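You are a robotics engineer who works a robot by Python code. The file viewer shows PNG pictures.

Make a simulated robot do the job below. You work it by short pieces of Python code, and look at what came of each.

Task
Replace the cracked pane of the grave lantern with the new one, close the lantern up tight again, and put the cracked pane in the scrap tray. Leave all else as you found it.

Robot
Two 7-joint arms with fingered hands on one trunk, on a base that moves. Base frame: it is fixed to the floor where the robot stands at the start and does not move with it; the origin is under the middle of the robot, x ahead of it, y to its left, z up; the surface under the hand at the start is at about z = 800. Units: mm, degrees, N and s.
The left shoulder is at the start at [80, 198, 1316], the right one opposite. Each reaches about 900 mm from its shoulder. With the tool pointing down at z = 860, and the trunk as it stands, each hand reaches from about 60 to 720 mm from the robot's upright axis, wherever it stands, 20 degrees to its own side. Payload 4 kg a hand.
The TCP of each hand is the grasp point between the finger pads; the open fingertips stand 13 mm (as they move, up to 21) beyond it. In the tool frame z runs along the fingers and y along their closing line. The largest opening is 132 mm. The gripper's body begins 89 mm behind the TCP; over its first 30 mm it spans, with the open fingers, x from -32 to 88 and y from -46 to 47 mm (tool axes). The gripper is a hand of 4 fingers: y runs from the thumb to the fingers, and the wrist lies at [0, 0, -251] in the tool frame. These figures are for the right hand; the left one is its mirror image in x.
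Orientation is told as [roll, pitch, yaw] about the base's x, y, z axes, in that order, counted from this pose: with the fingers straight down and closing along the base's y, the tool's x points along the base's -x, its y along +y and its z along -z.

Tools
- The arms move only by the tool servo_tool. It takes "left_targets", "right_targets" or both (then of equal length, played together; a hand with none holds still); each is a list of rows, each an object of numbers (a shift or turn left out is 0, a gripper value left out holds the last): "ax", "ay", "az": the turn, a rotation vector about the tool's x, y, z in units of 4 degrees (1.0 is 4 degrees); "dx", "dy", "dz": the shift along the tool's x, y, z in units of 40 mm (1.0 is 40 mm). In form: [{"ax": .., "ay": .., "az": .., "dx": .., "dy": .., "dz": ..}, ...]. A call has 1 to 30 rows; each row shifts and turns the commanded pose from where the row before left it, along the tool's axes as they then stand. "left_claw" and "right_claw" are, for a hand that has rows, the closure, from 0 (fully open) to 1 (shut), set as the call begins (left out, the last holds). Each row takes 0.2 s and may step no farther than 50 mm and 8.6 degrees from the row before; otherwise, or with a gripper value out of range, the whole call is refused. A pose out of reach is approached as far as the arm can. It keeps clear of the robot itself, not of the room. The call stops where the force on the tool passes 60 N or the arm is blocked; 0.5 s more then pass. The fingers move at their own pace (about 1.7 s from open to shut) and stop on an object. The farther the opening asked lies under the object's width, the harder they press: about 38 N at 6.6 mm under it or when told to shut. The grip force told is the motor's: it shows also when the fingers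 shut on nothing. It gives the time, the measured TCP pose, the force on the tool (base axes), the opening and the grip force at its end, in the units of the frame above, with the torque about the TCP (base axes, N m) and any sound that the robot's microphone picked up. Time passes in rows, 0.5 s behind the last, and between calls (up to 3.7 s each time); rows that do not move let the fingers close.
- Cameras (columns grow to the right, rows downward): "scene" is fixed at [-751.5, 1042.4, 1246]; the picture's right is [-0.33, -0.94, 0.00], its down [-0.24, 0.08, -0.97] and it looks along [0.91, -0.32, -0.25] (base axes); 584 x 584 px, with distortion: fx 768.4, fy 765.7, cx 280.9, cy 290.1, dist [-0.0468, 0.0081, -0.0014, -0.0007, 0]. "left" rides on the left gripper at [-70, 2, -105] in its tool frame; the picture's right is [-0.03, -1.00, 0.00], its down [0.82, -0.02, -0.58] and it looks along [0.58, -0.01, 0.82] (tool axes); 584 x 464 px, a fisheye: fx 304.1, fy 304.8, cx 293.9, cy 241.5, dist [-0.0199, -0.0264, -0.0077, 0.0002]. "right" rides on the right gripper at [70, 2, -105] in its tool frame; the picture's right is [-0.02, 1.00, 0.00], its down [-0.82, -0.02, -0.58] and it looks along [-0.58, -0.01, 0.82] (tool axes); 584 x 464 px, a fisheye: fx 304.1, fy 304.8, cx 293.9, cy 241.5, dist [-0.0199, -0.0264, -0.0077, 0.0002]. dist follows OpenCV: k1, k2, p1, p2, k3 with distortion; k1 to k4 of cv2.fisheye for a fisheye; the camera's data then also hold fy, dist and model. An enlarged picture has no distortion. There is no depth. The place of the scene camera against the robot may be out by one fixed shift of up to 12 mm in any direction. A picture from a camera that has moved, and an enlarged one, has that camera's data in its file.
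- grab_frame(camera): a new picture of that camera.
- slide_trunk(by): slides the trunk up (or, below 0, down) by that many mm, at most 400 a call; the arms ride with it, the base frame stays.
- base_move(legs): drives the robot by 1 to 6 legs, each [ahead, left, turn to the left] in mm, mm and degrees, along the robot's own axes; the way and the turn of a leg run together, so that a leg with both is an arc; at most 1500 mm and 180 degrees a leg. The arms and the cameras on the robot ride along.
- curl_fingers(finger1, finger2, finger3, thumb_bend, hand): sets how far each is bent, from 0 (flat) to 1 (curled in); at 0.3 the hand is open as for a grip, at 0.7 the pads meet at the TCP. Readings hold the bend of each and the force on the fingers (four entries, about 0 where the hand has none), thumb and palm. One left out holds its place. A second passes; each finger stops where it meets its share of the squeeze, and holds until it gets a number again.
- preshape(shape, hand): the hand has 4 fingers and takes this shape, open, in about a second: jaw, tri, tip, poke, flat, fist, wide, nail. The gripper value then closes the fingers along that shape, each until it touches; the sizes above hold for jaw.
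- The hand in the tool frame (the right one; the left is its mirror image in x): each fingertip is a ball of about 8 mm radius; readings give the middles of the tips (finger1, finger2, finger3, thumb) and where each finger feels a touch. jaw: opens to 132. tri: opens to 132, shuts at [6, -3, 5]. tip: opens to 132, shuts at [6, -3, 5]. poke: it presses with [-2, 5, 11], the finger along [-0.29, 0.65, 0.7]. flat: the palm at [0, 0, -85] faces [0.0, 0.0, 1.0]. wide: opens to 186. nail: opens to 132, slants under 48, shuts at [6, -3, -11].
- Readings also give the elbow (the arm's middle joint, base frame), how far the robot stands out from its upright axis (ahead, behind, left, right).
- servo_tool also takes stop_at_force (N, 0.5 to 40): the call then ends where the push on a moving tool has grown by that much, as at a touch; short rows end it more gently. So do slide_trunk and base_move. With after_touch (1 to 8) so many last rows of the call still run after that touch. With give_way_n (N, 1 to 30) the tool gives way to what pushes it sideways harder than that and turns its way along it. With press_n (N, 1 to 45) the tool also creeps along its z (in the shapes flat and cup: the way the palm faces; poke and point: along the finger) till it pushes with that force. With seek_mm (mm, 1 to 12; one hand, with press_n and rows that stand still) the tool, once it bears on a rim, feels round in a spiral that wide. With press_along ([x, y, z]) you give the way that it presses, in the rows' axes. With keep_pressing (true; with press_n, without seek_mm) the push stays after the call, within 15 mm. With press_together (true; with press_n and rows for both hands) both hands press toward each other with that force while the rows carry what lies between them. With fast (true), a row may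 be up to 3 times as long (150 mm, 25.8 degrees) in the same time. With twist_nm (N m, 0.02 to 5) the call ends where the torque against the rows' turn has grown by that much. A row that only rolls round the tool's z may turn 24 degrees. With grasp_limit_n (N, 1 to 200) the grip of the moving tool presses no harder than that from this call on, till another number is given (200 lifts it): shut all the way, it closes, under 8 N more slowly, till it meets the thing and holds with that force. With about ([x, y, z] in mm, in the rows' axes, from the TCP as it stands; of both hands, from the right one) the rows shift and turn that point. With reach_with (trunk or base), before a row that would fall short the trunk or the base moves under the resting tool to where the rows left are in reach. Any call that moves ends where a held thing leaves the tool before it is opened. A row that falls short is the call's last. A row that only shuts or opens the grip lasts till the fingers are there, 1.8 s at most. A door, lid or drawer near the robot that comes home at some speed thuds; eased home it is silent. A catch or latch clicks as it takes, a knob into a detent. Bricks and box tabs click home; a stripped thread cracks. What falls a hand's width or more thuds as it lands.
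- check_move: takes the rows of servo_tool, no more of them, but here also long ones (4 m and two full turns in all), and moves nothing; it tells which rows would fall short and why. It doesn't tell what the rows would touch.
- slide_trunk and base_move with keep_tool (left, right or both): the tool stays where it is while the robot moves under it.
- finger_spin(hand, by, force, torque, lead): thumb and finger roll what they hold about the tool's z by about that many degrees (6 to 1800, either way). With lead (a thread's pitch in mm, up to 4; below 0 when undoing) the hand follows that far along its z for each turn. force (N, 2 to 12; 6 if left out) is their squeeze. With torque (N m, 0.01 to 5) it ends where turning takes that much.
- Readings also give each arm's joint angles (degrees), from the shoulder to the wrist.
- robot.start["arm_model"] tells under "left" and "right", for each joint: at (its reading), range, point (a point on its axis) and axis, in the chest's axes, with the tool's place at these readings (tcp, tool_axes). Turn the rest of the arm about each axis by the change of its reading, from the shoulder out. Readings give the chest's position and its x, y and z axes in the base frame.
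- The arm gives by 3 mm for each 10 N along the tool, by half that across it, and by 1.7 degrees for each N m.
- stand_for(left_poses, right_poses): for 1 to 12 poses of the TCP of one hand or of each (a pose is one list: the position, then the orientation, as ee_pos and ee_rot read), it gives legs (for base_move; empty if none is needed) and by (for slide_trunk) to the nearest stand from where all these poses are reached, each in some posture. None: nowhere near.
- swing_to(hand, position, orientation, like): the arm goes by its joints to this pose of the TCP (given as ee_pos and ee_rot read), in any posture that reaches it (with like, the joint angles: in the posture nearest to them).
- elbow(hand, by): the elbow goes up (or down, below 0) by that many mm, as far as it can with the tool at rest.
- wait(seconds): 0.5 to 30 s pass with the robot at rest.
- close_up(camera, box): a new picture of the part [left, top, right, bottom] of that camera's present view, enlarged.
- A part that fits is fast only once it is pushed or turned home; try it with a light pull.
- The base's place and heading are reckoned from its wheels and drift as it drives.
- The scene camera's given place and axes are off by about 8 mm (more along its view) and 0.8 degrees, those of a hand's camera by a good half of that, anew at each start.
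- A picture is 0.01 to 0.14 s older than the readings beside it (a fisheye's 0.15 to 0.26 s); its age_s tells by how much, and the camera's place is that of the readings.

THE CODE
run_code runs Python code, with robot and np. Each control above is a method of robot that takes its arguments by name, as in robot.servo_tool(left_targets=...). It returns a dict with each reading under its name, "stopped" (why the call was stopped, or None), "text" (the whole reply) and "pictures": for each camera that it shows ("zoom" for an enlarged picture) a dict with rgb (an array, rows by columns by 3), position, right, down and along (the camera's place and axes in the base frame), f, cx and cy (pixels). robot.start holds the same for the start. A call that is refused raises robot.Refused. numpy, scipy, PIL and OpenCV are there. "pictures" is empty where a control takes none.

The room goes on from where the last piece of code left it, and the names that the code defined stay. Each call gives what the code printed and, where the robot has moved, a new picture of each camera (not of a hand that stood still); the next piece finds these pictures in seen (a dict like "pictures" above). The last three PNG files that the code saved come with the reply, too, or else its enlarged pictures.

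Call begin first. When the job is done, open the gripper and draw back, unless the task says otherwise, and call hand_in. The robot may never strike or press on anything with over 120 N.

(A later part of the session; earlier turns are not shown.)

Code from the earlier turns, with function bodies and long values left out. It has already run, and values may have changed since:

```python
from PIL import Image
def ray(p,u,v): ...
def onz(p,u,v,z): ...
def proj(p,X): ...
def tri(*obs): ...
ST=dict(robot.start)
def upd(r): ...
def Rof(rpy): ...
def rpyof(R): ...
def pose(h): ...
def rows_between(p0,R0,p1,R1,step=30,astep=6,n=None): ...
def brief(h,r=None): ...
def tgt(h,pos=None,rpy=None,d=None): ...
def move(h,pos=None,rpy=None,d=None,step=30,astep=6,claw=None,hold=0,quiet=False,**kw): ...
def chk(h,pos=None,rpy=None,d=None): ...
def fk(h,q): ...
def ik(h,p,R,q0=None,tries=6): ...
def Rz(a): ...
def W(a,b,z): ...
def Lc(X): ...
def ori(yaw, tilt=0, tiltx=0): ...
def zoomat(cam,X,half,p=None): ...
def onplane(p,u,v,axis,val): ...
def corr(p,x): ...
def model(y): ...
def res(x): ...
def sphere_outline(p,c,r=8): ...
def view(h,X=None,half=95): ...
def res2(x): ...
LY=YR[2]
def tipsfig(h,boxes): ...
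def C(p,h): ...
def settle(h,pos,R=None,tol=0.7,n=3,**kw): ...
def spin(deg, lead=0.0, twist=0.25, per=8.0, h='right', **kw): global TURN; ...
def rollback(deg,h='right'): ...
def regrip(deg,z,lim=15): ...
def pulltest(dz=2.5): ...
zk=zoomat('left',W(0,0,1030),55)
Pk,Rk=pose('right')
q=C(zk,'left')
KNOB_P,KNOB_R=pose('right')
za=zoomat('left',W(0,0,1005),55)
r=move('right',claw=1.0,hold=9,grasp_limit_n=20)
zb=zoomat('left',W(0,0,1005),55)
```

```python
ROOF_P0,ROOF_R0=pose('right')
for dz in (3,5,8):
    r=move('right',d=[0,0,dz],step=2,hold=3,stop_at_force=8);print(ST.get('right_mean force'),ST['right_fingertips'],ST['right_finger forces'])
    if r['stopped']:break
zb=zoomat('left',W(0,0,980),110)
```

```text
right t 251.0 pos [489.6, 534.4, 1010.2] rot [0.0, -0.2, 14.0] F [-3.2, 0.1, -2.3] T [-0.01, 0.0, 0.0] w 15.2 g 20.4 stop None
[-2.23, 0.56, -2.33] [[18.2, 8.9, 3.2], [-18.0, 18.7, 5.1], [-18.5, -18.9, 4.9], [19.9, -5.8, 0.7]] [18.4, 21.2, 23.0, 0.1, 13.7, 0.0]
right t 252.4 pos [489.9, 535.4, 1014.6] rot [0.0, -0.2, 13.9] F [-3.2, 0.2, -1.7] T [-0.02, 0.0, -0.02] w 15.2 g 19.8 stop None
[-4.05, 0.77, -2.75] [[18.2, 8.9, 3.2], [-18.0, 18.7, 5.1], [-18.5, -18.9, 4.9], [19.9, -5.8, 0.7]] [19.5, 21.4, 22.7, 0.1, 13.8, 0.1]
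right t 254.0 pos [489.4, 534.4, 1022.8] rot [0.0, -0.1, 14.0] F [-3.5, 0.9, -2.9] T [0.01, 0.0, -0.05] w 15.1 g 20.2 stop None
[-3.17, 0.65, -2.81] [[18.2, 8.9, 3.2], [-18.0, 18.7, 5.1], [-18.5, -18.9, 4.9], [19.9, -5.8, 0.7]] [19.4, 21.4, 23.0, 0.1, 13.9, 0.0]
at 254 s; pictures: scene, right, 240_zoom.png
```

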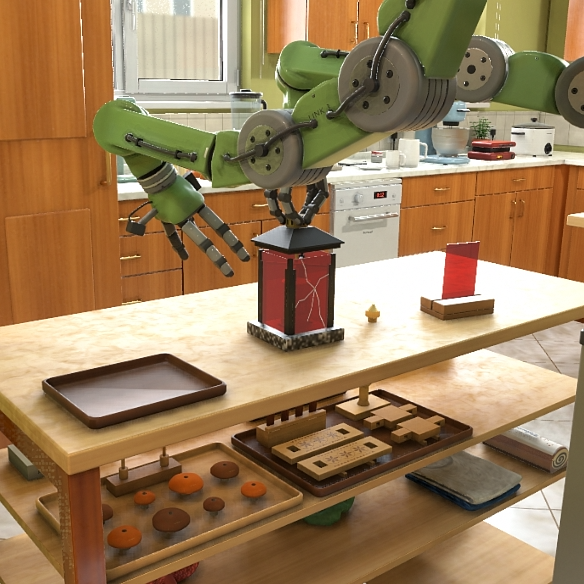

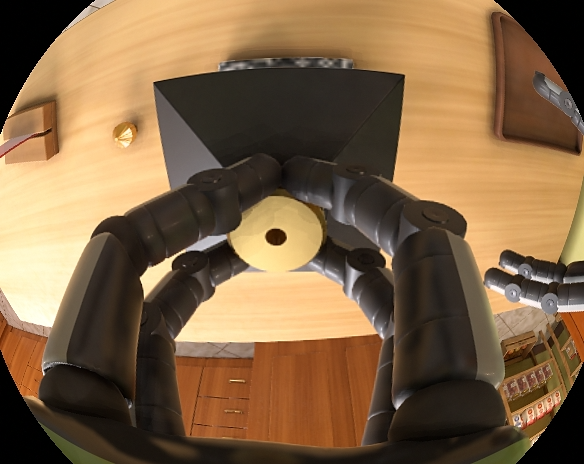

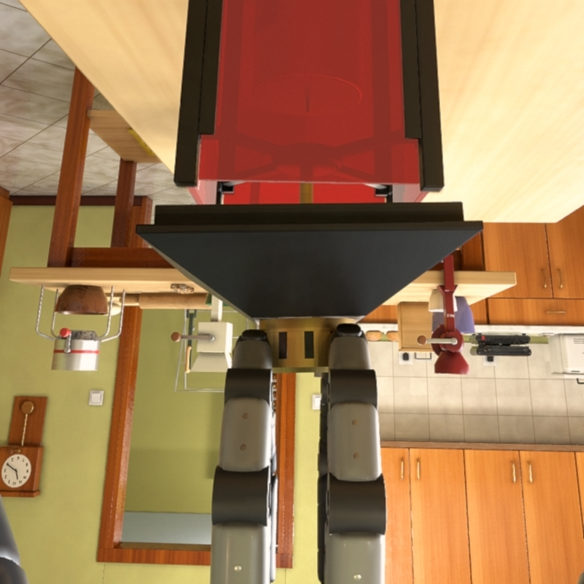

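```python
r=move('right',d=[-1.3,0,5],step=2,hold=3,stop_at_force=8);print(ST.get('right_mean force'))
for dz in (15,20,30):
    r=move('right',d=[0,0,dz],step=4,hold=3,stop_at_force=8);print(ST.get('right_mean force'),ST['right_fingertips'])
    if r['stopped']:break
upd(robot.wait(seconds=0.5))
zb=zoomat('left',W(0,0,1000),120);ROOF_UP=(pose('right'),zb,robot.grab_frame(camera='right')['pictures']['right'])
zs=robot.close_up(camera='scene',box=[225,150,375,300])
```

```text
right t 255.4 pos [489.1, 533.6, 1027.6] rot [0.0, -0.2, 13.9] F [0.6, -0.3, -1.6] T [0.01, 0.0, 0.01] w 14.7 g 14.3 stop None
[0.02, 0.06, -1.74]
right t 257.0 pos [490.0, 534.3, 1044.2] rot [0.0, -0.2, 13.9] F [-0.8, -0.4, -1.2] T [0.0, 0.01, -0.01] w 15.3 g 20.0 stop None
[-0.03, -0.2, -1.9] [[17.7, 9.0, 2.7], [-18.0, 18.7, 5.1], [-18.4, -20.3, 5.1], [19.3, -5.1, 1.3]]
right t 258.8 pos [489.3, 534.1, 1063.6] rot [0.0, -0.2, 13.9] F [-0.5, -0.3, -1.7] T [0.0, 0.02, -0.02] w 15.3 g 20.2 stop None
[-0.48, -0.04, -1.58] [[17.7, 9.0, 2.7], [-18.0, 18.7, 5.1], [-18.4, -20.3, 5.1], [19.3, -5.1, 1.3]]
right t 261.2 pos [489.0, 535.5, 1093.0] rot [0.0, -0.2, 13.9] F [0.6, 0.2, -2.0] T [0.01, 0.02, 0.03] w 15.3 g 19.8 stop None
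[-0.04, -0.09, -1.64] [[17.9, 7.8, 2.5], [-18.0, 18.7, 5.1], [-18.4, -20.3, 5.1], [19.3, -5.1, 1.3]]
at 262 s; pictures: scene, right, 248_zoom.png, 250_zoom.png
```

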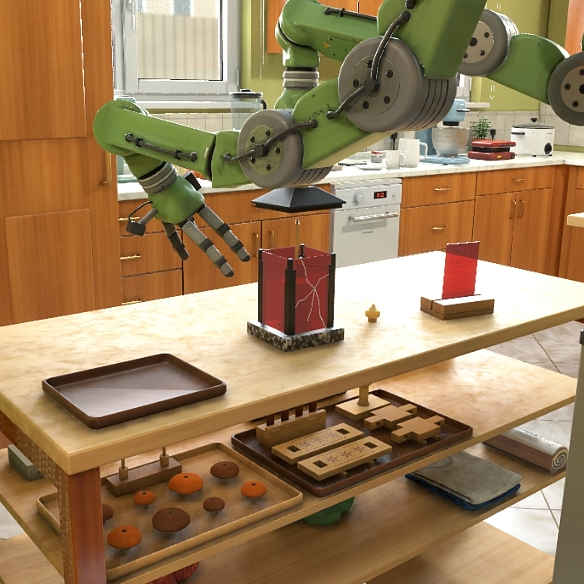

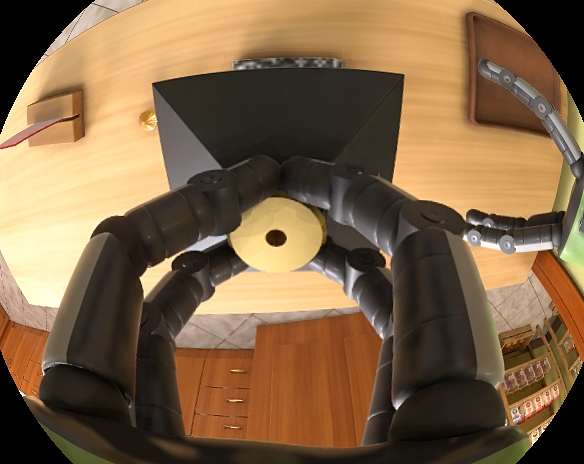

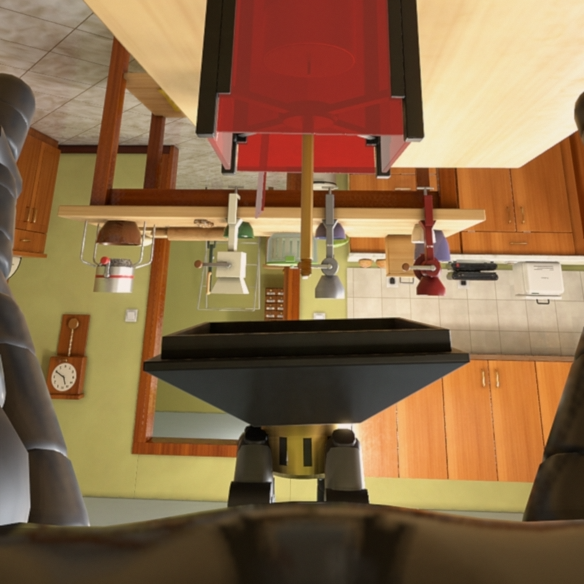

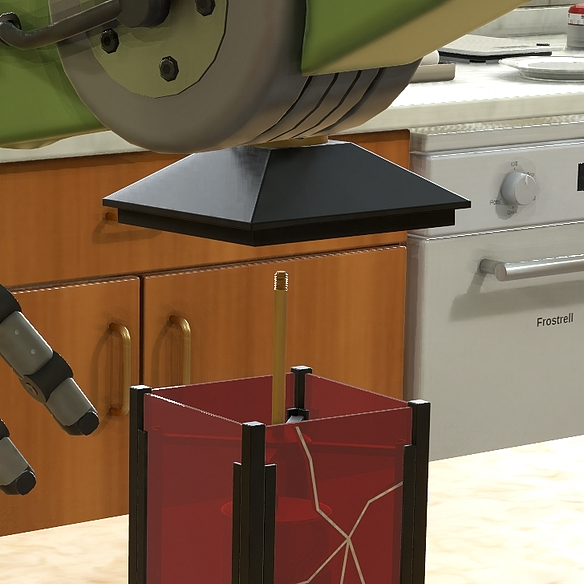

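```python
chk('right',W(105,-270,850),ori(0))
move('right',W(40,-150,1100),ori(0),step=15)
move('right',W(105,-270,1060),ori(0),step=15)
move('right',W(105,-270,880),ori(0),step=18,hold=1)
print(ST['right_fingertips'])
```

```text
right [657.62 297.72 850.  ] [[-0.97 -0.24  0.  ]
 [-0.24  0.97  0.  ]
 [ 0.    0.   -1.  ]] right hand would fall short: row 10 (row 10: the arm is stretched; short by 32.0 mm and 0.0 degrees; the last pose is in reach with the trunk moved by -50.0 mm; with reach_with the robot looks for a place from which the rows are in reach)
right fingertips at the last pose, as now bent (base frame): [[638.0, 301.0, 848.0], [670.0, 319.0, 845.0], [679.0, 282.0, 846.0], [639.0, 288.0, 850.0]]
right t 265.1 pos [564.8, 399.0, 1101.5] rot [-0.1, 0.0, 13.5] F [-0.1, 0.5, -1.9] T [0.0, 0.02, -0.03] w 15.2 g 20.0 stop None
right t 267.7 pos [658.4, 298.9, 1057.4] rot [0.0, 0.3, 13.9] F [0.2, 0.0, -1.6] T [0.02, 0.04, -0.01] w 15.2 g 20.4 stop None
right t 270.0 pos [658.0, 296.5, 890.6] rot [-0.1, -0.3, 14.0] F [-0.7, 0.3, -0.7] T [0.0, 0.0, -0.05] w 15.2 g 20.2 stop None
   !! right hand out of reach, approached as far as the arm can: row 10 (row 10: the arm is stretched; short by 10.0 mm and 0.0 degrees)
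[[17.9, 6.9, 1.5], [-18.0, 18.7, 5.1], [-18.4, -20.3, 5.1], [19.3, -5.1, 1.3]]
at 270 s; pictures: scene, right
```

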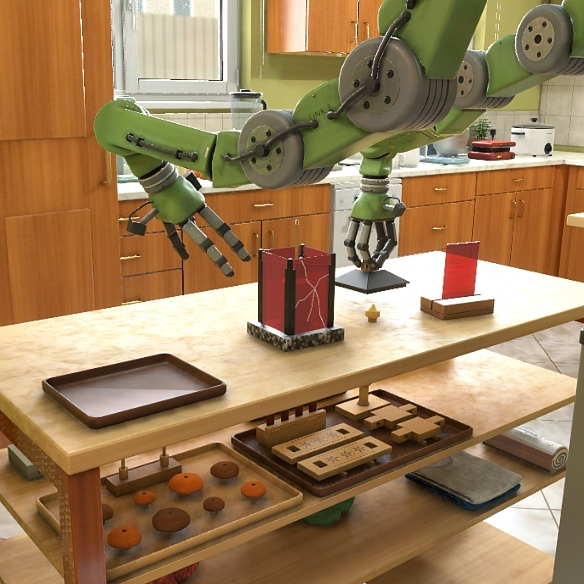

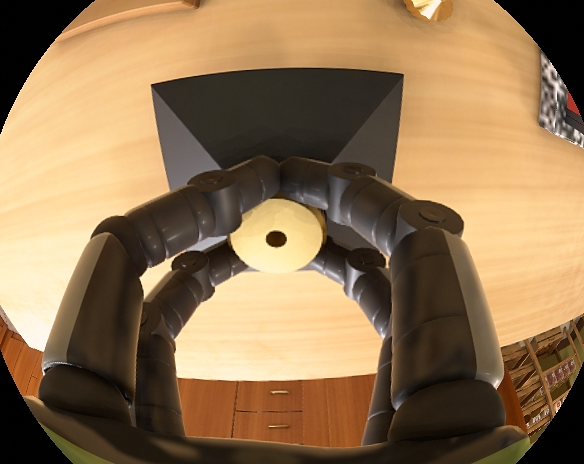

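```python
r=upd(robot.slide_trunk(by=-70,keep_tool='both'));brief('right',r);brief('left');print(ST['chest position'])
move('right',W(105,-270,868),ori(0),step=6,hold=1,stop_at_force=3)
r=move('right',d=[0,0,-20],step=2,stop_at_force=2.5);print(Lc(ST['right_ee_pos']))
r=upd(robot.wait(seconds=0.6));print(ST['right_mean force'],ST['right_ee_pos'])
```

```text
right t 272.4 pos [657.6, 296.2, 891.2] rot [-0.1, -0.3, 13.9] F [1.0, -0.9, -2.6] T [-0.01, 0.0, 0.0] w 15.2 g 20.0 stop None
left t 272.4 pos [447.2, 702.8, 976.1] rot [0.4, 35.1, 104.0] F [0.2, -0.1, -0.7] T [0.01, 0.0, 0.01] w 132.0 g 0.0 stop None
[-55.8, 365.2, 1394.2]
right t 273.7 pos [657.7, 297.3, 878.5] rot [-0.1, -0.3, 13.9] F [0.6, -0.4, -2.3] T [0.02, -0.03, 0.0] w 15.2 g 19.5 stop None
   !! right hand out of reach, approached as far as the arm can: row 3 (row 3: the arm is stretched; short by 4.0 mm and 0.0 degrees)
right t 274.9 pos [656.2, 296.7, 873.2] rot [-0.1, -0.3, 13.9] F [0.2, 0.9, -2.1] T [0.01, 0.03, 0.01] w 15.2 g 20.2 stop None
   !! right hand out of reach, approached as far as the arm can: row 4 (row 4: the arm is stretched; short by 4.0 mm and 0.0 degrees)
[ 103.37 -270.65  873.2 ]
[0.11, 0.1, -1.34] [656.1, 296.7, 873.1]
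at 275 s; pictures: scene, right
```

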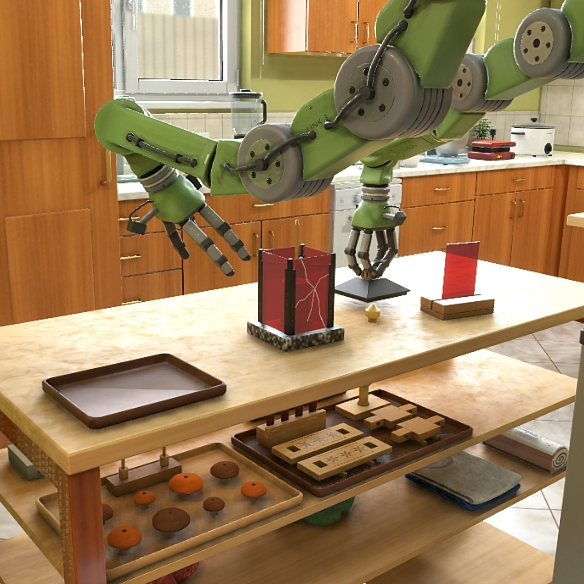

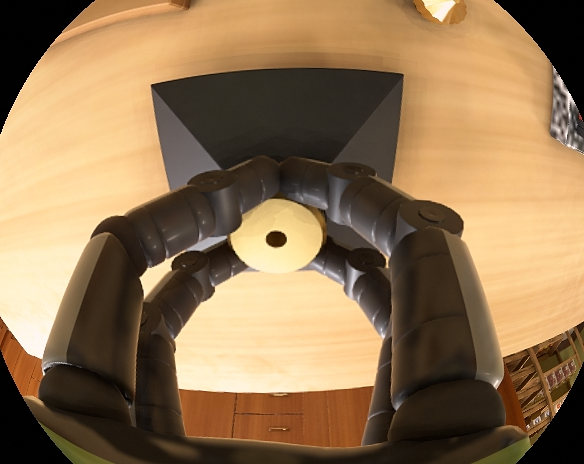

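```python
print(ST['left_joint angles'],ST['chest position'])
move('right',d=[0,0,70],step=15)
move('left',W(0,200,1060),ori(-270,20),step=20)
r=upd(robot.slide_trunk(by=-60));brief('right',r);brief('left');print(ST['chest position'])
move('right',W(105,-270,868),ori(0),step=6,hold=1,stop_at_force=3)
r=move('right',d=[0,0,-20],step=2,stop_at_force=2.5);print(Lc(ST['right_ee_pos']))
r=upd(robot.wait(seconds=0.6));print(ST['right_mean force'],ST['right_ee_pos'])
```

```text
[14.4, 24.1, 23.9, 54.4, 160.4, 141.9, -61.9] [-58.1, 366.3, 1391.9]
right t 276.8 pos [654.1, 296.0, 943.8] rot [0.0, -0.3, 13.9] F [0.5, -0.6, -1.9] T [0.01, 0.01, 0.01] w 15.2 g 19.6 stop None
left t 278.9 pos [443.5, 729.5, 1061.4] rot [0.2, 20.2, 104.1] F [0.5, 0.8, 0.3] T [0.01, 0.01, 0.02] w 132.0 g 0.0 stop None
right t 280.2 pos [653.7, 297.3, 883.4] rot [0.0, -0.2, 13.8] F [-0.3, 0.9, -2.2] T [-0.02, -0.01, -0.01] w 14.8 g 20.4 stop None
left t 280.2 pos [443.9, 729.8, 1002.0] rot [0.2, 20.2, 104.1] F [0.1, -0.4, 0.6] T [-0.01, 0.0, -0.01] w 132.0 g 0.0 stop None
[-58.2, 364.8, 1342.2]
right t 281.4 pos [657.5, 297.8, 868.1] rot [-0.1, -0.2, 13.9] F [0.8, -0.1, -0.8] T [0.04, -0.02, 0.02] w 14.8 g 20.0 stop None
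right t 283.7 pos [660.7, 296.8, 854.9] rot [0.0, -0.3, 13.8] F [0.4, -0.9, -0.7] T [0.05, -0.09, -0.03] w 14.8 g 20.6 stop stopped in row 9 (right hand): the force on the tool changed by as much as was asked; the commanded pose now lies on the row's line, as far along as the tool got
[ 107.77 -271.63  854.9 ]
[-0.12, 0.14, -0.56] [658.0, 296.6, 855.5]
at 284 s; pictures: scene, right, left
```

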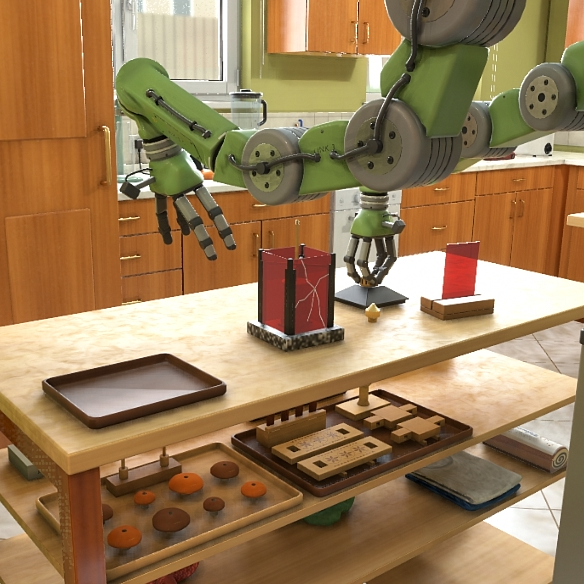

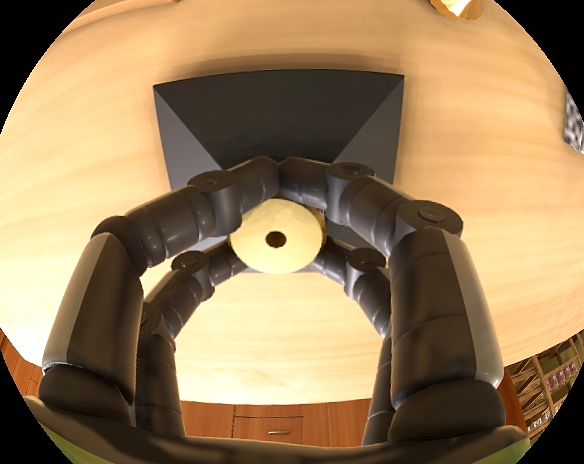

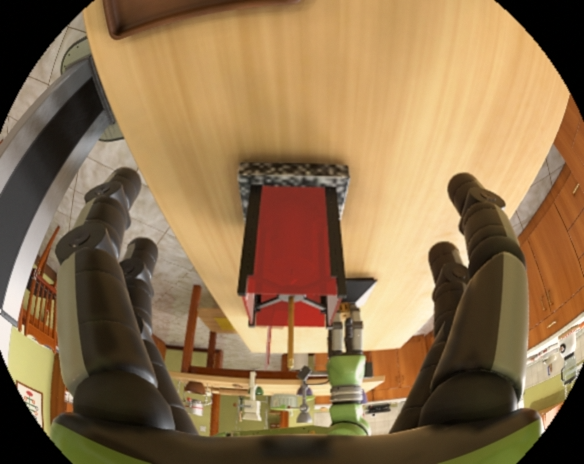

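```python
move('right',d=[0,0,-1.2],hold=3);print(ST['right_mean force'])
ROOF_P,ROOF_R=pose('right')
move('right',claw=0.75,hold=4)
move('right',claw=0.5,hold=4)
ROOF_IMG=robot.grab_frame(camera='right')['pictures']['right']
move('right',d=[0,0,60],step=12)
move('right',W(80,-250,1020),ori(0),step=30)
r=upd(robot.slide_trunk(by=70));print(ST['chest position'])
move('right',W(-40,0,1090),ori(0),step=30,claw=0.2)
vo1=view('right',W(0,0,940),100)
```

```text
right t 285.2 pos [658.5, 296.8, 855.2] rot [0.1, -0.4, 13.9] F [-0.2, -1.0, -0.3] T [0.1, -0.04, -0.01] w 14.8 g 20.1 stop None
[-0.37, -0.23, -0.25]
right t 287.7 pos [658.8, 297.0, 855.2] rot [0.0, -0.1, 14.0] F [0.1, -0.3, 0.3] T [-0.02, 0.0, 0.02] w 32.1 g 0.0 stop None
right t 289.4 pos [658.8, 297.0, 855.1] rot [0.0, -0.1, 13.9] F [0.0, 0.9, -0.6] T [0.01, 0.01, 0.01] w 65.2 g 0.1 stop None
right t 291.3 pos [657.0, 297.8, 912.7] rot [0.0, -0.1, 14.0] F [0.4, -0.3, -0.1] T [-0.02, 0.03, 0.01] w 65.2 g 0.1 stop None
right t 292.6 pos [628.9, 311.1, 1021.5] rot [0.0, -0.2, 14.0] F [0.0, -0.4, -0.2] T [-0.02, 0.02, -0.01] w 65.2 g 0.0 stop None
[-56.8, 365.0, 1410.8]
right t 296.4 pos [451.4, 525.5, 1090.9] rot [-0.1, 0.0, 13.9] F [0.4, 0.2, 0.5] T [0.0, -0.04, -0.01] w 105.9 g 0.0 stop None
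at 297 s; pictures: scene, right, left, 279_zoom.png
```

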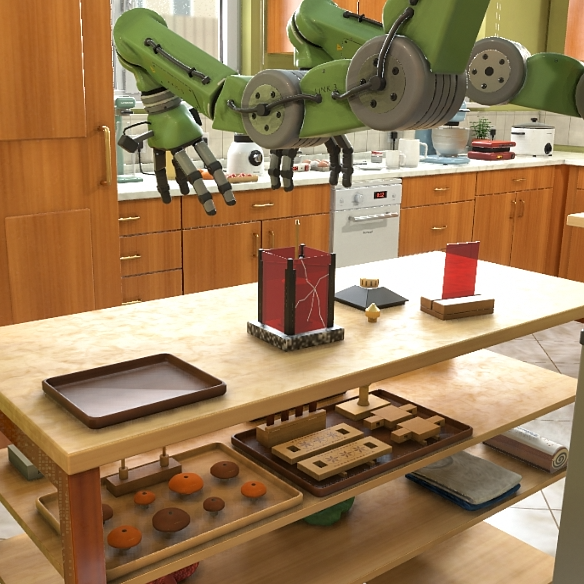

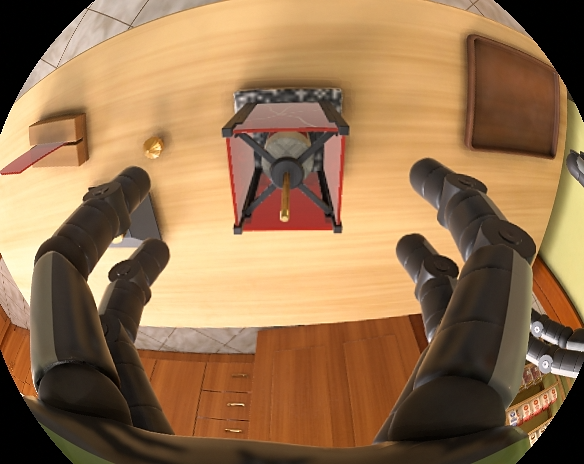

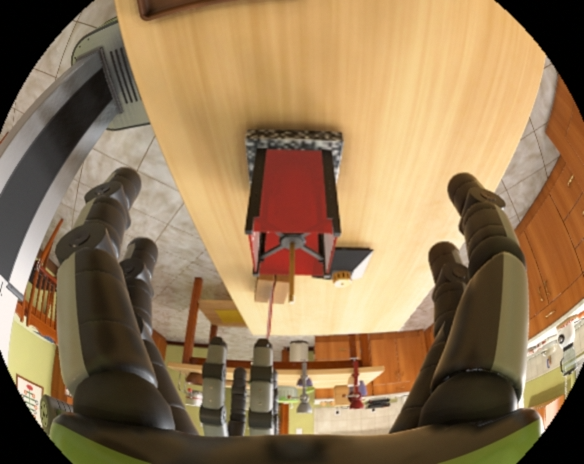

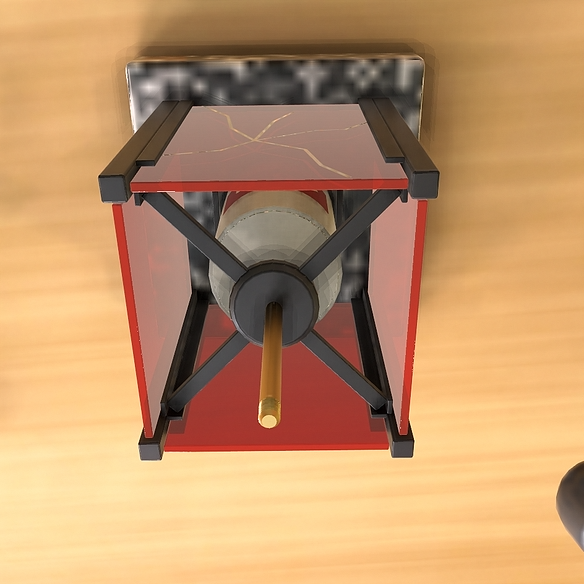

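```python
move('left',W(0,280,1100),ori(-270,20),step=30)
move('right',W(-46,30,1060),ori(90),step=25,astep=8)
vo2=view('right',W(-46,0,950),95)
g2a=zoomat('right',W(-46,-42,950),48);g2b=zoomat('right',W(-46,42,950),48)
Image.fromarray(vo2['z']['rgb']).save('a.png')
Image.fromarray(np.hstack([g2a['rgb'],g2b['rgb']])).save('b.png')
```

```text
left t 298.1 pos [421.6, 806.7, 1097.4] rot [-0.1, 20.1, 103.5] F [-0.1, 0.4, 0.3] T [-0.03, -0.01, 0.05] w 132.0 g 0.0 stop None
right t 301.5 pos [439.3, 551.8, 1060.2] rot [-0.1, 0.3, 103.6] F [0.2, -0.2, 0.2] T [0.02, -0.04, -0.02] w 105.9 g 0.1 stop None
at 302 s; pictures: scene, right, left, a.png, b.png
```

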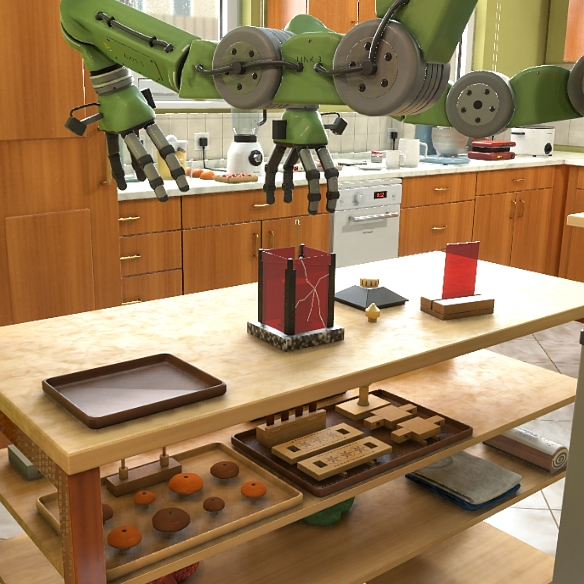

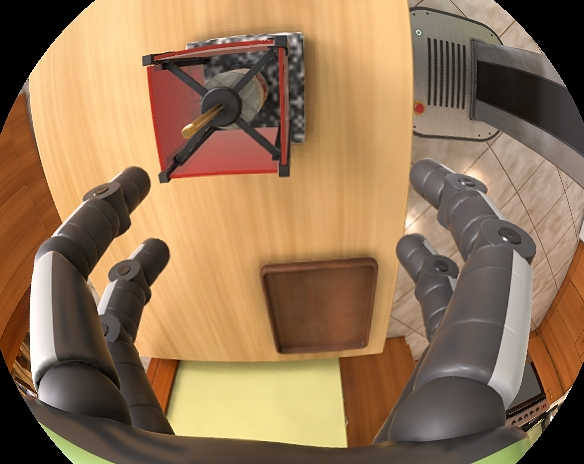

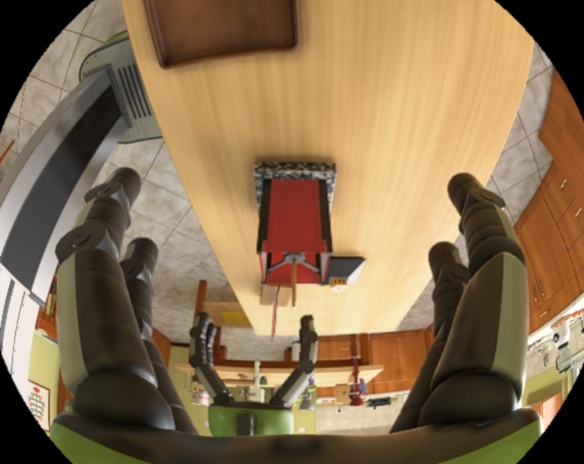

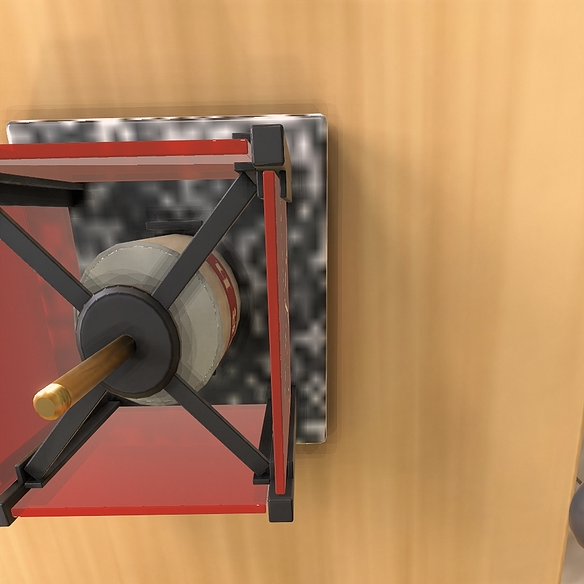

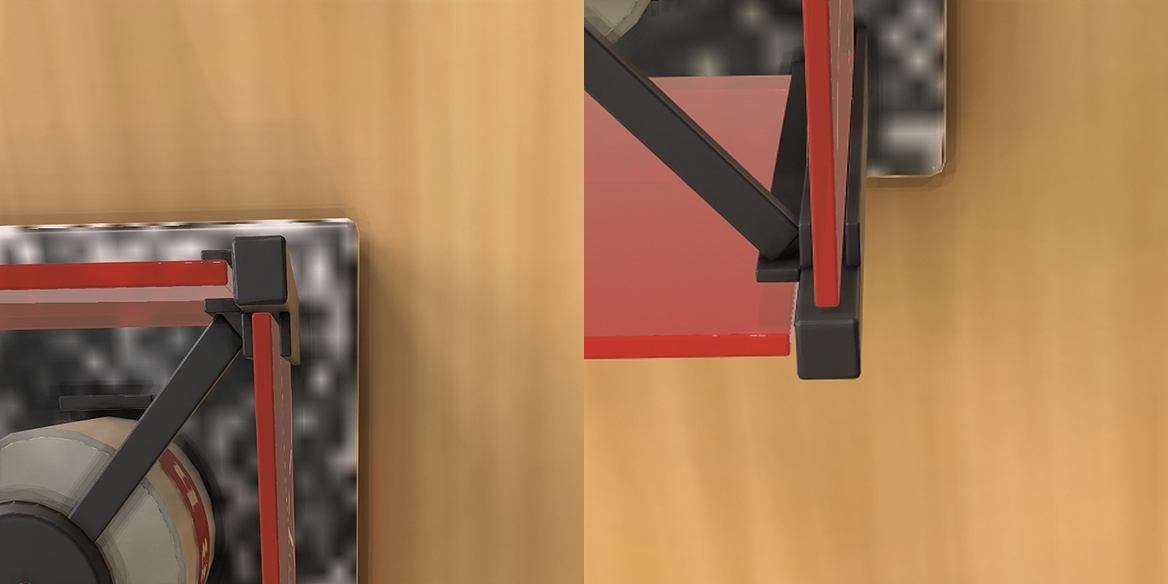

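```python
A=C(vo1['z'],'right');B=C(vo2['z'],'right');Ga=C(g2a,'right');Gb=C(g2b,'right')
def T(*o): X,e=tri(*o);return Lc(X),e
print('postR',T((A,113,189),(B,268,146)))
print('postL',T((A,425,185),(B,281,511)))
print('paneR',T((A,131,186),(B,269,172)))
print('paneL',T((A,408,183),(B,279,494)))
print('rod',T((A,268,421),(B,46,404)))
print('lipR outer end',T((A,155,162),(Ga,286,356)),'lipL outer end',T((A,386,160),(Gb,853-584,226)))
print('back posts',onplane(A,151,453,2,962),onplane(A,402,450,2,962))
for n,uv in [('post',(232,237)),('post',(287,236)),('post',(234,305)),('post',(287,304)),('pane',(252,313)),('pane',(271,313))]: print(n,onplane(Ga,*uv,2,962))
for n,uv in [('lipI',(243,358)),('lipI',(255,358)),('lipO',(281,356)),('lipO',(291,356))]: print(n,onplane(Ga,*uv,2,944))
for n,uv in [('post',(797-584,322)),('post',(860-584,321)),('post',(799-584,379)),('post',(860-584,378)),('pane',(816-584,306)),('pane',(840-584,306))]: print(n,onplane(Gb,*uv,2,962))
for n,uv in [('lipI',(800-584,266)),('lipI',(813-584,266)),('lipO',(846-584,266)),('lipO',(860-584,266))]: print(n,onplane(Gb,*uv,2,944))
print('hub',T((A,274,303),(B,127,343)))
```

```text
postR (array([-46.47, -45.83, 956.58]), [0.8, 0.8])
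postL (array([-47.04,  46.98, 959.79]), [1.1, 1.1])
paneR (array([-46.46, -40.9 , 953.47]), [0.9, 0.9])
paneL (array([-46.56,  42.66, 955.74]), [1.3, 1.3])
rod (array([  -0.36,    0.46, 1016.72]), [1.1, 1.1])
lipR outer end (array([-49.56, -35.88, 935.85]), [0.9, 0.9]) lipL outer end (array([-50.01,  37.45, 940.31]), [1.1, 1.1])
back posts [ 43.38 -44.73 962.  ] [ 43.27  45.82 962.  ]
post [-42.21 -48.76 962.  ]
post [-50.12 -48.76 962.  ]
post [-42.05 -40.97 962.  ]
post [-49.89 -40.97 962.  ]
pane [-44.67 -39.98 962.  ]
pane [-47.48 -39.94 962.  ]
lipI [-42.09 -34.87 944.  ]
lipI [-44.07 -34.85 944.  ]
lipO [-48.36 -35.05 944.  ]
lipO [-50.01 -35.03 944.  ]
post [-42.51  43.2  962.  ]
post [-50.24  43.19 962.  ]
post [-42.45  50.58 962.  ]
post [-50.08  50.57 962.  ]
pane [-44.91  41.22 962.  ]
pane [-47.84  41.26 962.  ]
lipI [-42.23  42.29 944.  ]
lipI [-43.93  42.32 944.  ]
lipO [-48.26  42.38 944.  ]
lipO [-50.09  42.41 944.  ]
hub (array([  1.51,   1.22, 929.06]), [1.6, 1.6])
at 302 s; pictures: none, as the robot has not moved
```

```python
A=C(vo1['p'],'right');B=C(vo2['p'],'right')
print(T((A,468,34),(B,378,257)),T((A,465,154),(B,260,264)),T((A,556,156),(B,276,354)),T((A,559,68),(B,370,349)))
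for uv in [(468,34),(465,154),(556,156),(559,68)]: print(onplane(A,*uv,2,819))
for uv in [(378,257),(260,264),(276,354),(370,349)]: print(onplane(B,*uv,2,819))
print('table corner',onplane(B,382,352,2,801),onplane(B,411,150,2,801),'wall top?',onplane(B,340,359,2,801))
for h,yaw in (('right',0),('left',-180)):
    for tx in (35,-35):
        R=ori(yaw,0,tx);print(h,tx,'tool z local',(Rz(-LY)@R)[:,2])
```

```text
(array([-179.52,  249.58,  798.73]), [1.2, 1.2]) (array([  2.45, 249.6 , 815.49]), [4.5, 4.5]) (array([ -7.48, 559.5 , 753.99]), [4.3, 4.3]) (array([-208.74,  497.37,  794.37]), [1.2, 1.2])
[-174.93  238.08  819.  ]
[  4.8  251.55 819.  ]
[-25.03 473.57 819.  ]
[-202.92  465.72  819.  ]
[-173.13  232.84  819.  ]
[ -1.11 242.2  819.  ]
[-11.82 469.62 819.  ]
[-197.76  463.3   819.  ]
table corner [-234.92  504.54  801.  ] [-203.51   75.8   801.  ] wall top? [-144.67  520.73  801.  ]
right 35 tool z local [-0.   -0.57 -0.82]
right -35 tool z local [ 0.    0.57 -0.82]
left 35 tool z local [-0.    0.57 -0.82]
left -35 tool z local [ 0.   -0.57 -0.82]
at 302 s; pictures: none, as the robot has not moved
```

```python
def chkpath(h,poses):
    P,R=pose(h);rows=[]
    for p1,R1 in poses:
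        rows+=rows_between(P,R,np.array(p1,float),R1,n=max(2,28//len(poses)));P,R=np.array(p1,float),R1
    r=robot.check_move(**{h+'_targets':rows[:30]});print(h,r['text'].split('\n')[0])
def pl(p,R): return list(map(float,p))+list(map(float,rpyof(R)))
for h,yaw,sg in (('right',0,-1),('left',-180,1)):
    ps=[pl(W(-92,340,890),ori(yaw,0,sg*45)),pl(W(-92,321,865),ori(yaw,0,sg*60)),pl(W(-92,300,820),ori(yaw,0,sg*35))]
    r=robot.stand_for(**{h+'_poses':ps});print(h,r['text'])
chkpath('left',[(W(-92,340,1050),ori(-180)),(W(-92,340,890),ori(-180,0,45)),(W(-92,321,865),ori(-180,0,60)),(W(-92,300,820),ori(-180,0,35))])
chkpath('right',[(W(-120,200,1080),ori(0)),(W(-92,340,890),ori(0,0,-45)),(W(-92,321,865),ori(0,0,-60)),(W(-92,300,820),ori(0,0,-35))])
```

```text
right legs: [[75.0, 75.0, 0.0]]
by: -200.0
left legs: []
by: -200.0
left every row is in reach
right right hand would fall short: row 14, 15, 16, 17, 18, 19, 20, 21, 22, 23, 24, 25, 26, 27, 28 (row 14: the arm is stretched; short by 11.0 mm and 2.0 degrees; the last pose is in reach with the trunk moved by -200.0 mm; with reach_with the robot looks for a place from which the rows are in reach)
at 302 s; pictures: scene
```

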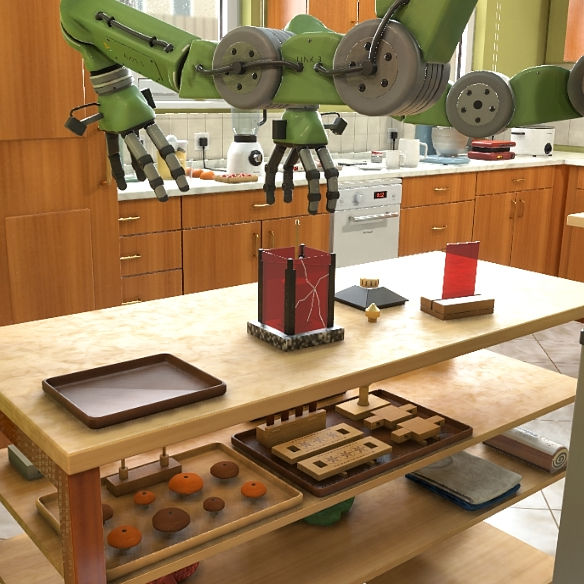

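```python
move('right',W(-46,-100,1080),ori(90),step=25,claw=0.0)
move('right',W(-70,-200,1000),ori(75,-30),step=25)
move('left',W(-46.3,100,1085),ori(-270),step=25,claw=0.8)
move('left',W(-46.3,0.5,1060),ori(-270),step=20)
settle('left',W(-46.3,0.5,1040),ori(-270),tol=1.0)
print(ST['left_fingertips'],ST['left_joint angles'])
zr=zoomat('right',W(-30,0,1000),110)
```

```text
right t 303.8 pos [471.3, 426.4, 1077.8] rot [-0.1, -0.1, 103.8] F [0.1, 0.5, 0.1] T [0.02, 0.02, 0.0] w 131.2 g 0.0 stop None
right t 306.0 pos [469.9, 324.2, 1000.1] rot [0.3, -30.2, 89.2] F [0.6, 1.5, 0.3] T [0.0, 0.03, -0.01] w 131.2 g 0.1 stop None
left t 308.3 pos [423.3, 619.9, 1086.3] rot [0.0, -0.1, 104.1] F [0.7, 0.1, 0.1] T [0.02, 0.0, 0.01] w 26.5 g 0.0 stop None
left t 310.1 pos [444.9, 523.6, 1059.8] rot [0.0, -0.2, 104.1] F [0.3, 0.9, -0.2] T [0.01, 0.02, 0.02] w 26.8 g 0.0 stop None
left settled [ -45.62    0.85 1039.4 ] [ 0.1  -0.3  89.97] F [0.1, -0.4, -0.1] None
[[-18.5, 21.1, 4.9], [17.0, 21.1, 4.6], [18.8, -21.0, 4.7], [-18.1, -20.9, 5.1]] [-22.4, 6.9, 58.1, 45.2, 123.7, 142.8, -36.2]
at 313 s; pictures: scene, right, left, 304_zoom.png
```

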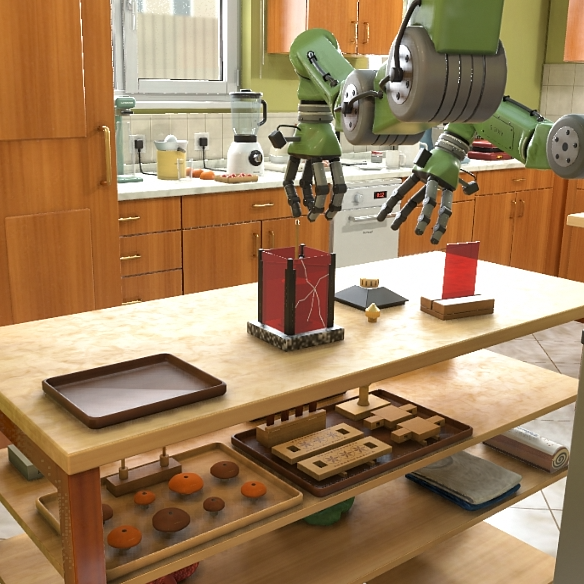

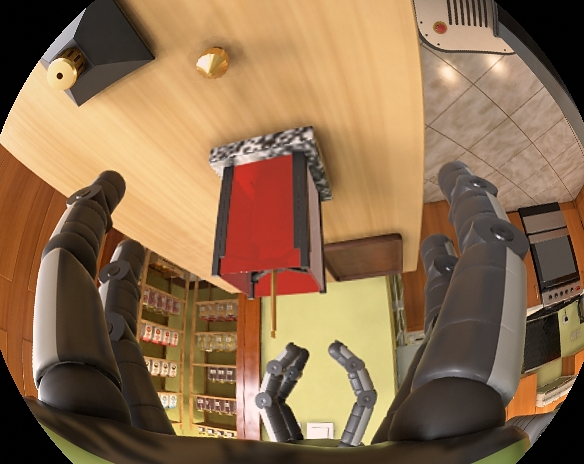

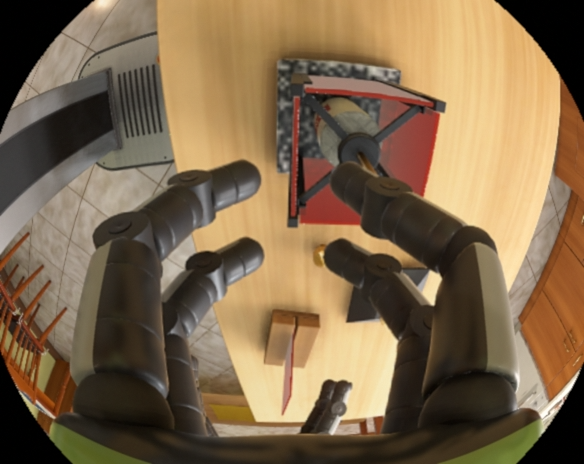

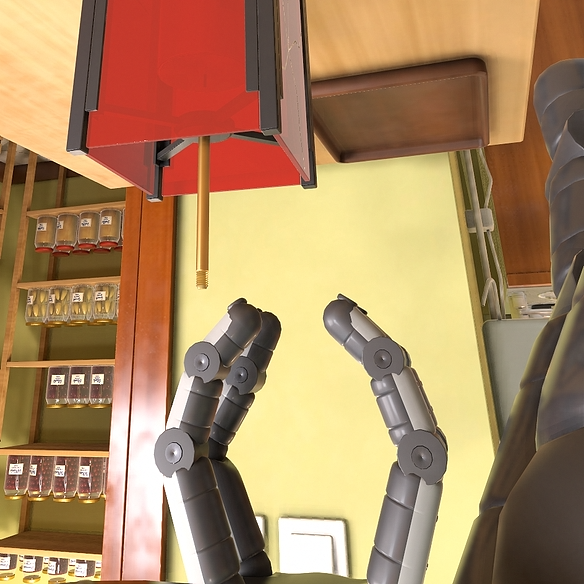

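```python
r=move('left',W(-46.3,0.5,990),ori(-270),step=6,stop_at_force=3,hold=1)
if not r['stopped']:
    r=move('left',W(-46.3,0.5,951),ori(-270),step=5,stop_at_force=3,hold=1)
print(Lc(ST['left_ee_pos']),ST['left_finger forces'])
zr=zoomat('right',W(-30,0,985),100)
zl=zoomat('left',W(-46,0,950),100)
```

```text
left t 315.5 pos [446.0, 524.5, 990.0] rot [0.0, 0.5, 103.9] F [0.4, 0.4, -0.9] T [0.0, 0.0, 0.0] w 26.8 g 0.1 stop None
left t 318.2 pos [447.0, 524.8, 953.8] rot [0.0, -0.2, 103.9] F [-0.1, -0.3, -0.3] T [-0.01, -0.01, -0.02] w 26.5 g 0.0 stop stopped in row 9 (left hand): the force on the tool changed by as much as was asked; the commanded pose now lies on the row's line, as far along as the tool got
[-45.21   0.86 953.8 ] [0.1, 0.0, 0.5, 0.1, 0.0, 0.0]
at 318 s; pictures: scene, left, 309_zoom.png, 311_zoom.png
```

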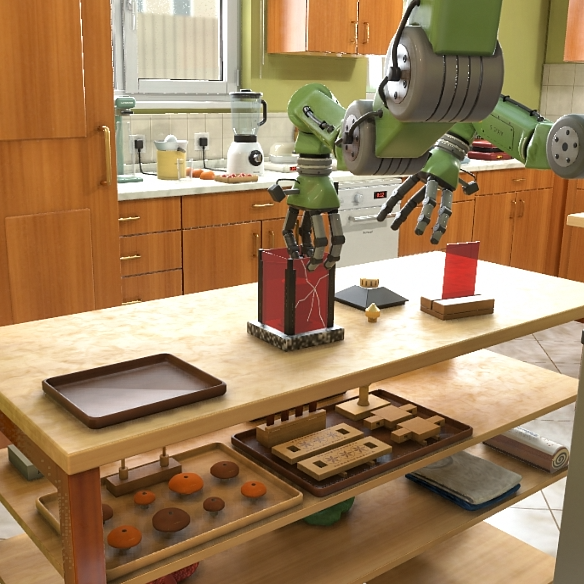

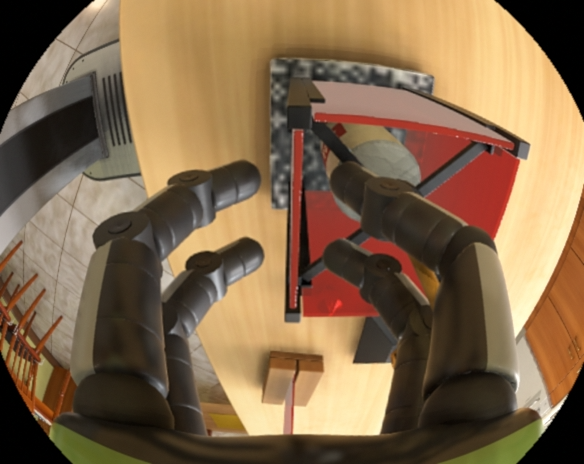

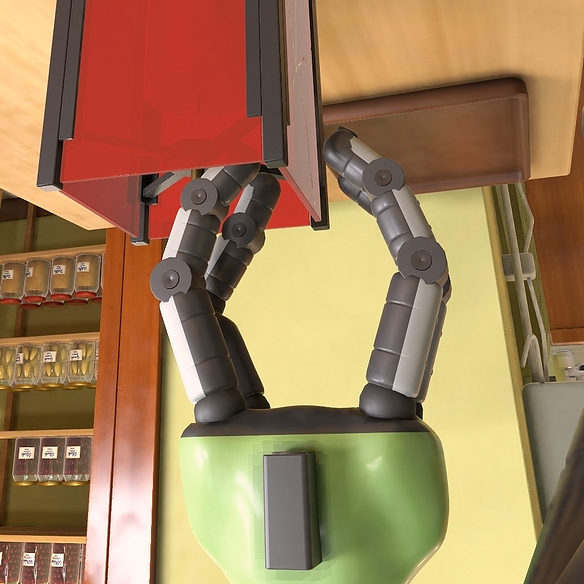

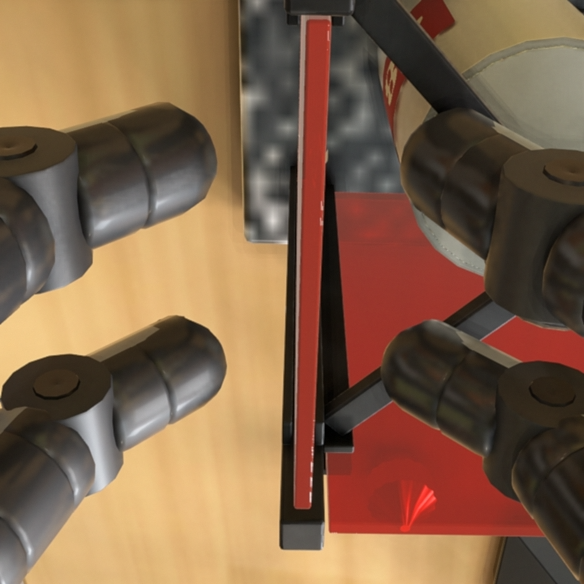

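```python
move('left',d=[0,0,2],hold=1)
move('left',claw=0.91,hold=4,grasp_limit_n=7)
r=move('left',W(-46.3,0.5,949.5),ori(-270),step=2,stop_at_force=2.5,hold=1);print(Lc(ST['left_ee_pos']),ST['left_finger forces'])
if r['stopped']: move('left',d=[0,0,1.5],hold=1)
r=move('left',claw=1.0,hold=10,grasp_limit_n=7);print(Lc(ST['left_ee_pos']),ST['left_fingertips'],ST['left_finger forces'],ST['left_mean force'])
zl=zoomat('left',W(-46,0,950),100)
```

```text
left t 318.9 pos [445.4, 524.5, 955.4] rot [0.1, -0.2, 103.9] F [0.1, -0.5, 0.7] T [0.03, -0.01, 0.04] w 26.6 g 0.1 stop None
left t 320.9 pos [445.4, 524.5, 955.3] rot [0.1, -0.2, 103.9] F [0.4, 0.2, -0.1] T [0.0, -0.01, 0.02] w 11.5 g 0.0 stop None
left t 321.9 pos [446.8, 523.8, 950.0] rot [-0.3, 0.2, 103.8] F [-1.0, -0.8, -0.4] T [-0.02, -0.01, 0.0] w 11.5 g 0.0 stop None
[-45.65  -0.07 950.  ] [0.1, 0.0, 0.5, 0.0, 0.0, 0.1]
left t 324.3 pos [447.8, 523.4, 949.8] rot [-0.3, 0.1, 103.8] F [0.6, -0.3, -0.3] T [0.01, 0.0, 0.03] w 1.2 g 7.0 stop None
[-44.77  -0.7  949.8 ] [[-18.1, 6.5, 4.8], [18.2, 6.6, 4.6], [18.0, -7.0, 4.5], [-18.1, -7.5, 5.6]] [5.6, 5.5, 5.8, 0.0, 5.5, 0.1] [-0.13, -0.06, 0.17]
at 324 s; pictures: scene, left, 318_zoom.png
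```

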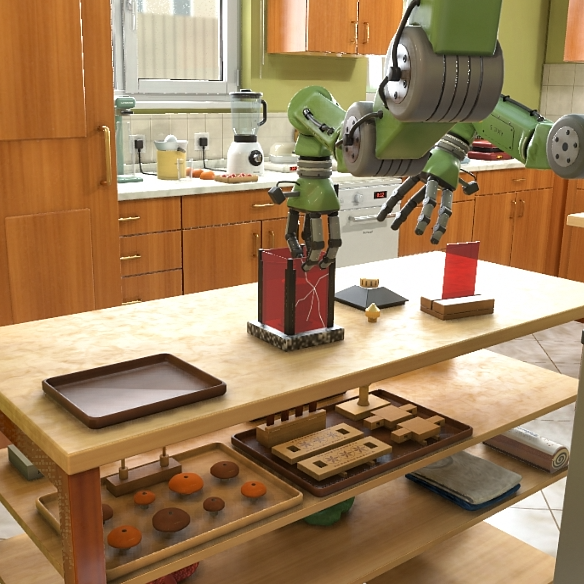

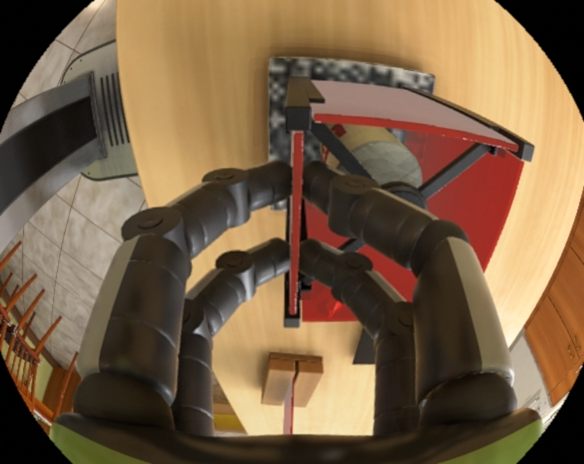

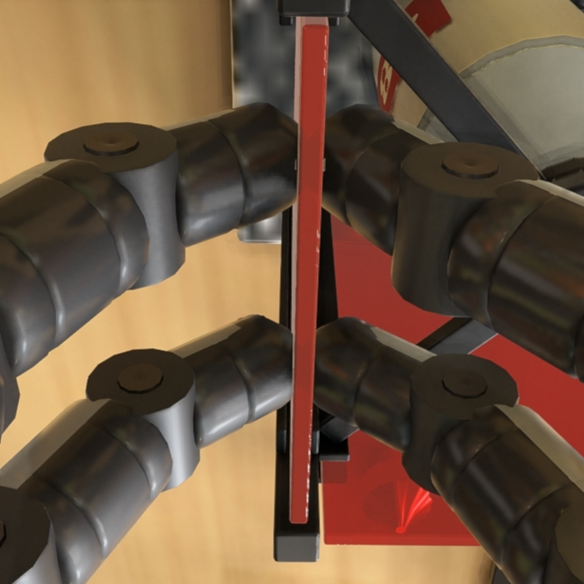

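```python
PG0=pose('left')
for z in (958,985,1020):
    r=move('left',W(-45.7,0,z),ori(-270),step=5,stop_at_force=5,hold=3);print(Lc(ST['left_ee_pos']),ST.get('left_mean force'),ST['left_finger forces'])
    if r['stopped']:break
zr=zoomat('right',W(-46,0,960),130)
zl=zoomat('left',ST['left_ee_pos'],100)
```

```text
left t 325.5 pos [445.8, 525.1, 958.1] rot [0.0, -0.1, 104.0] F [0.4, 0.0, -1.0] T [-0.05, 0.02, 0.03] w 1.1 g 6.9 stop None
[-46.31   1.43 958.1 ] [0.65, -0.47, -0.96] [5.1, 5.4, 6.1, 0.1, 5.4, 0.0]
left t 327.5 pos [447.1, 521.9, 984.1] rot [0.0, -0.2, 104.0] F [0.0, -0.8, -0.8] T [-0.01, 0.01, 0.02] w 1.0 g 6.9 stop None
[-45.81  -1.98 984.1 ] [-0.08, -0.22, -0.75] [5.2, 5.8, 5.8, 0.1, 5.3, 0.1]
left t 329.9 pos [447.2, 525.3, 1019.8] rot [0.3, 0.4, 103.8] F [1.0, -1.2, -0.2] T [-0.01, 0.0, -0.03] w 1.0 g 7.1 stop None
[ -44.9     1.29 1019.8 ] [0.25, -1.15, -0.58] [5.2, 6.0, 5.8, 0.1, 5.0, 0.1]
at 330 s; pictures: scene, left, 324_zoom.png, 326_zoom.png
```

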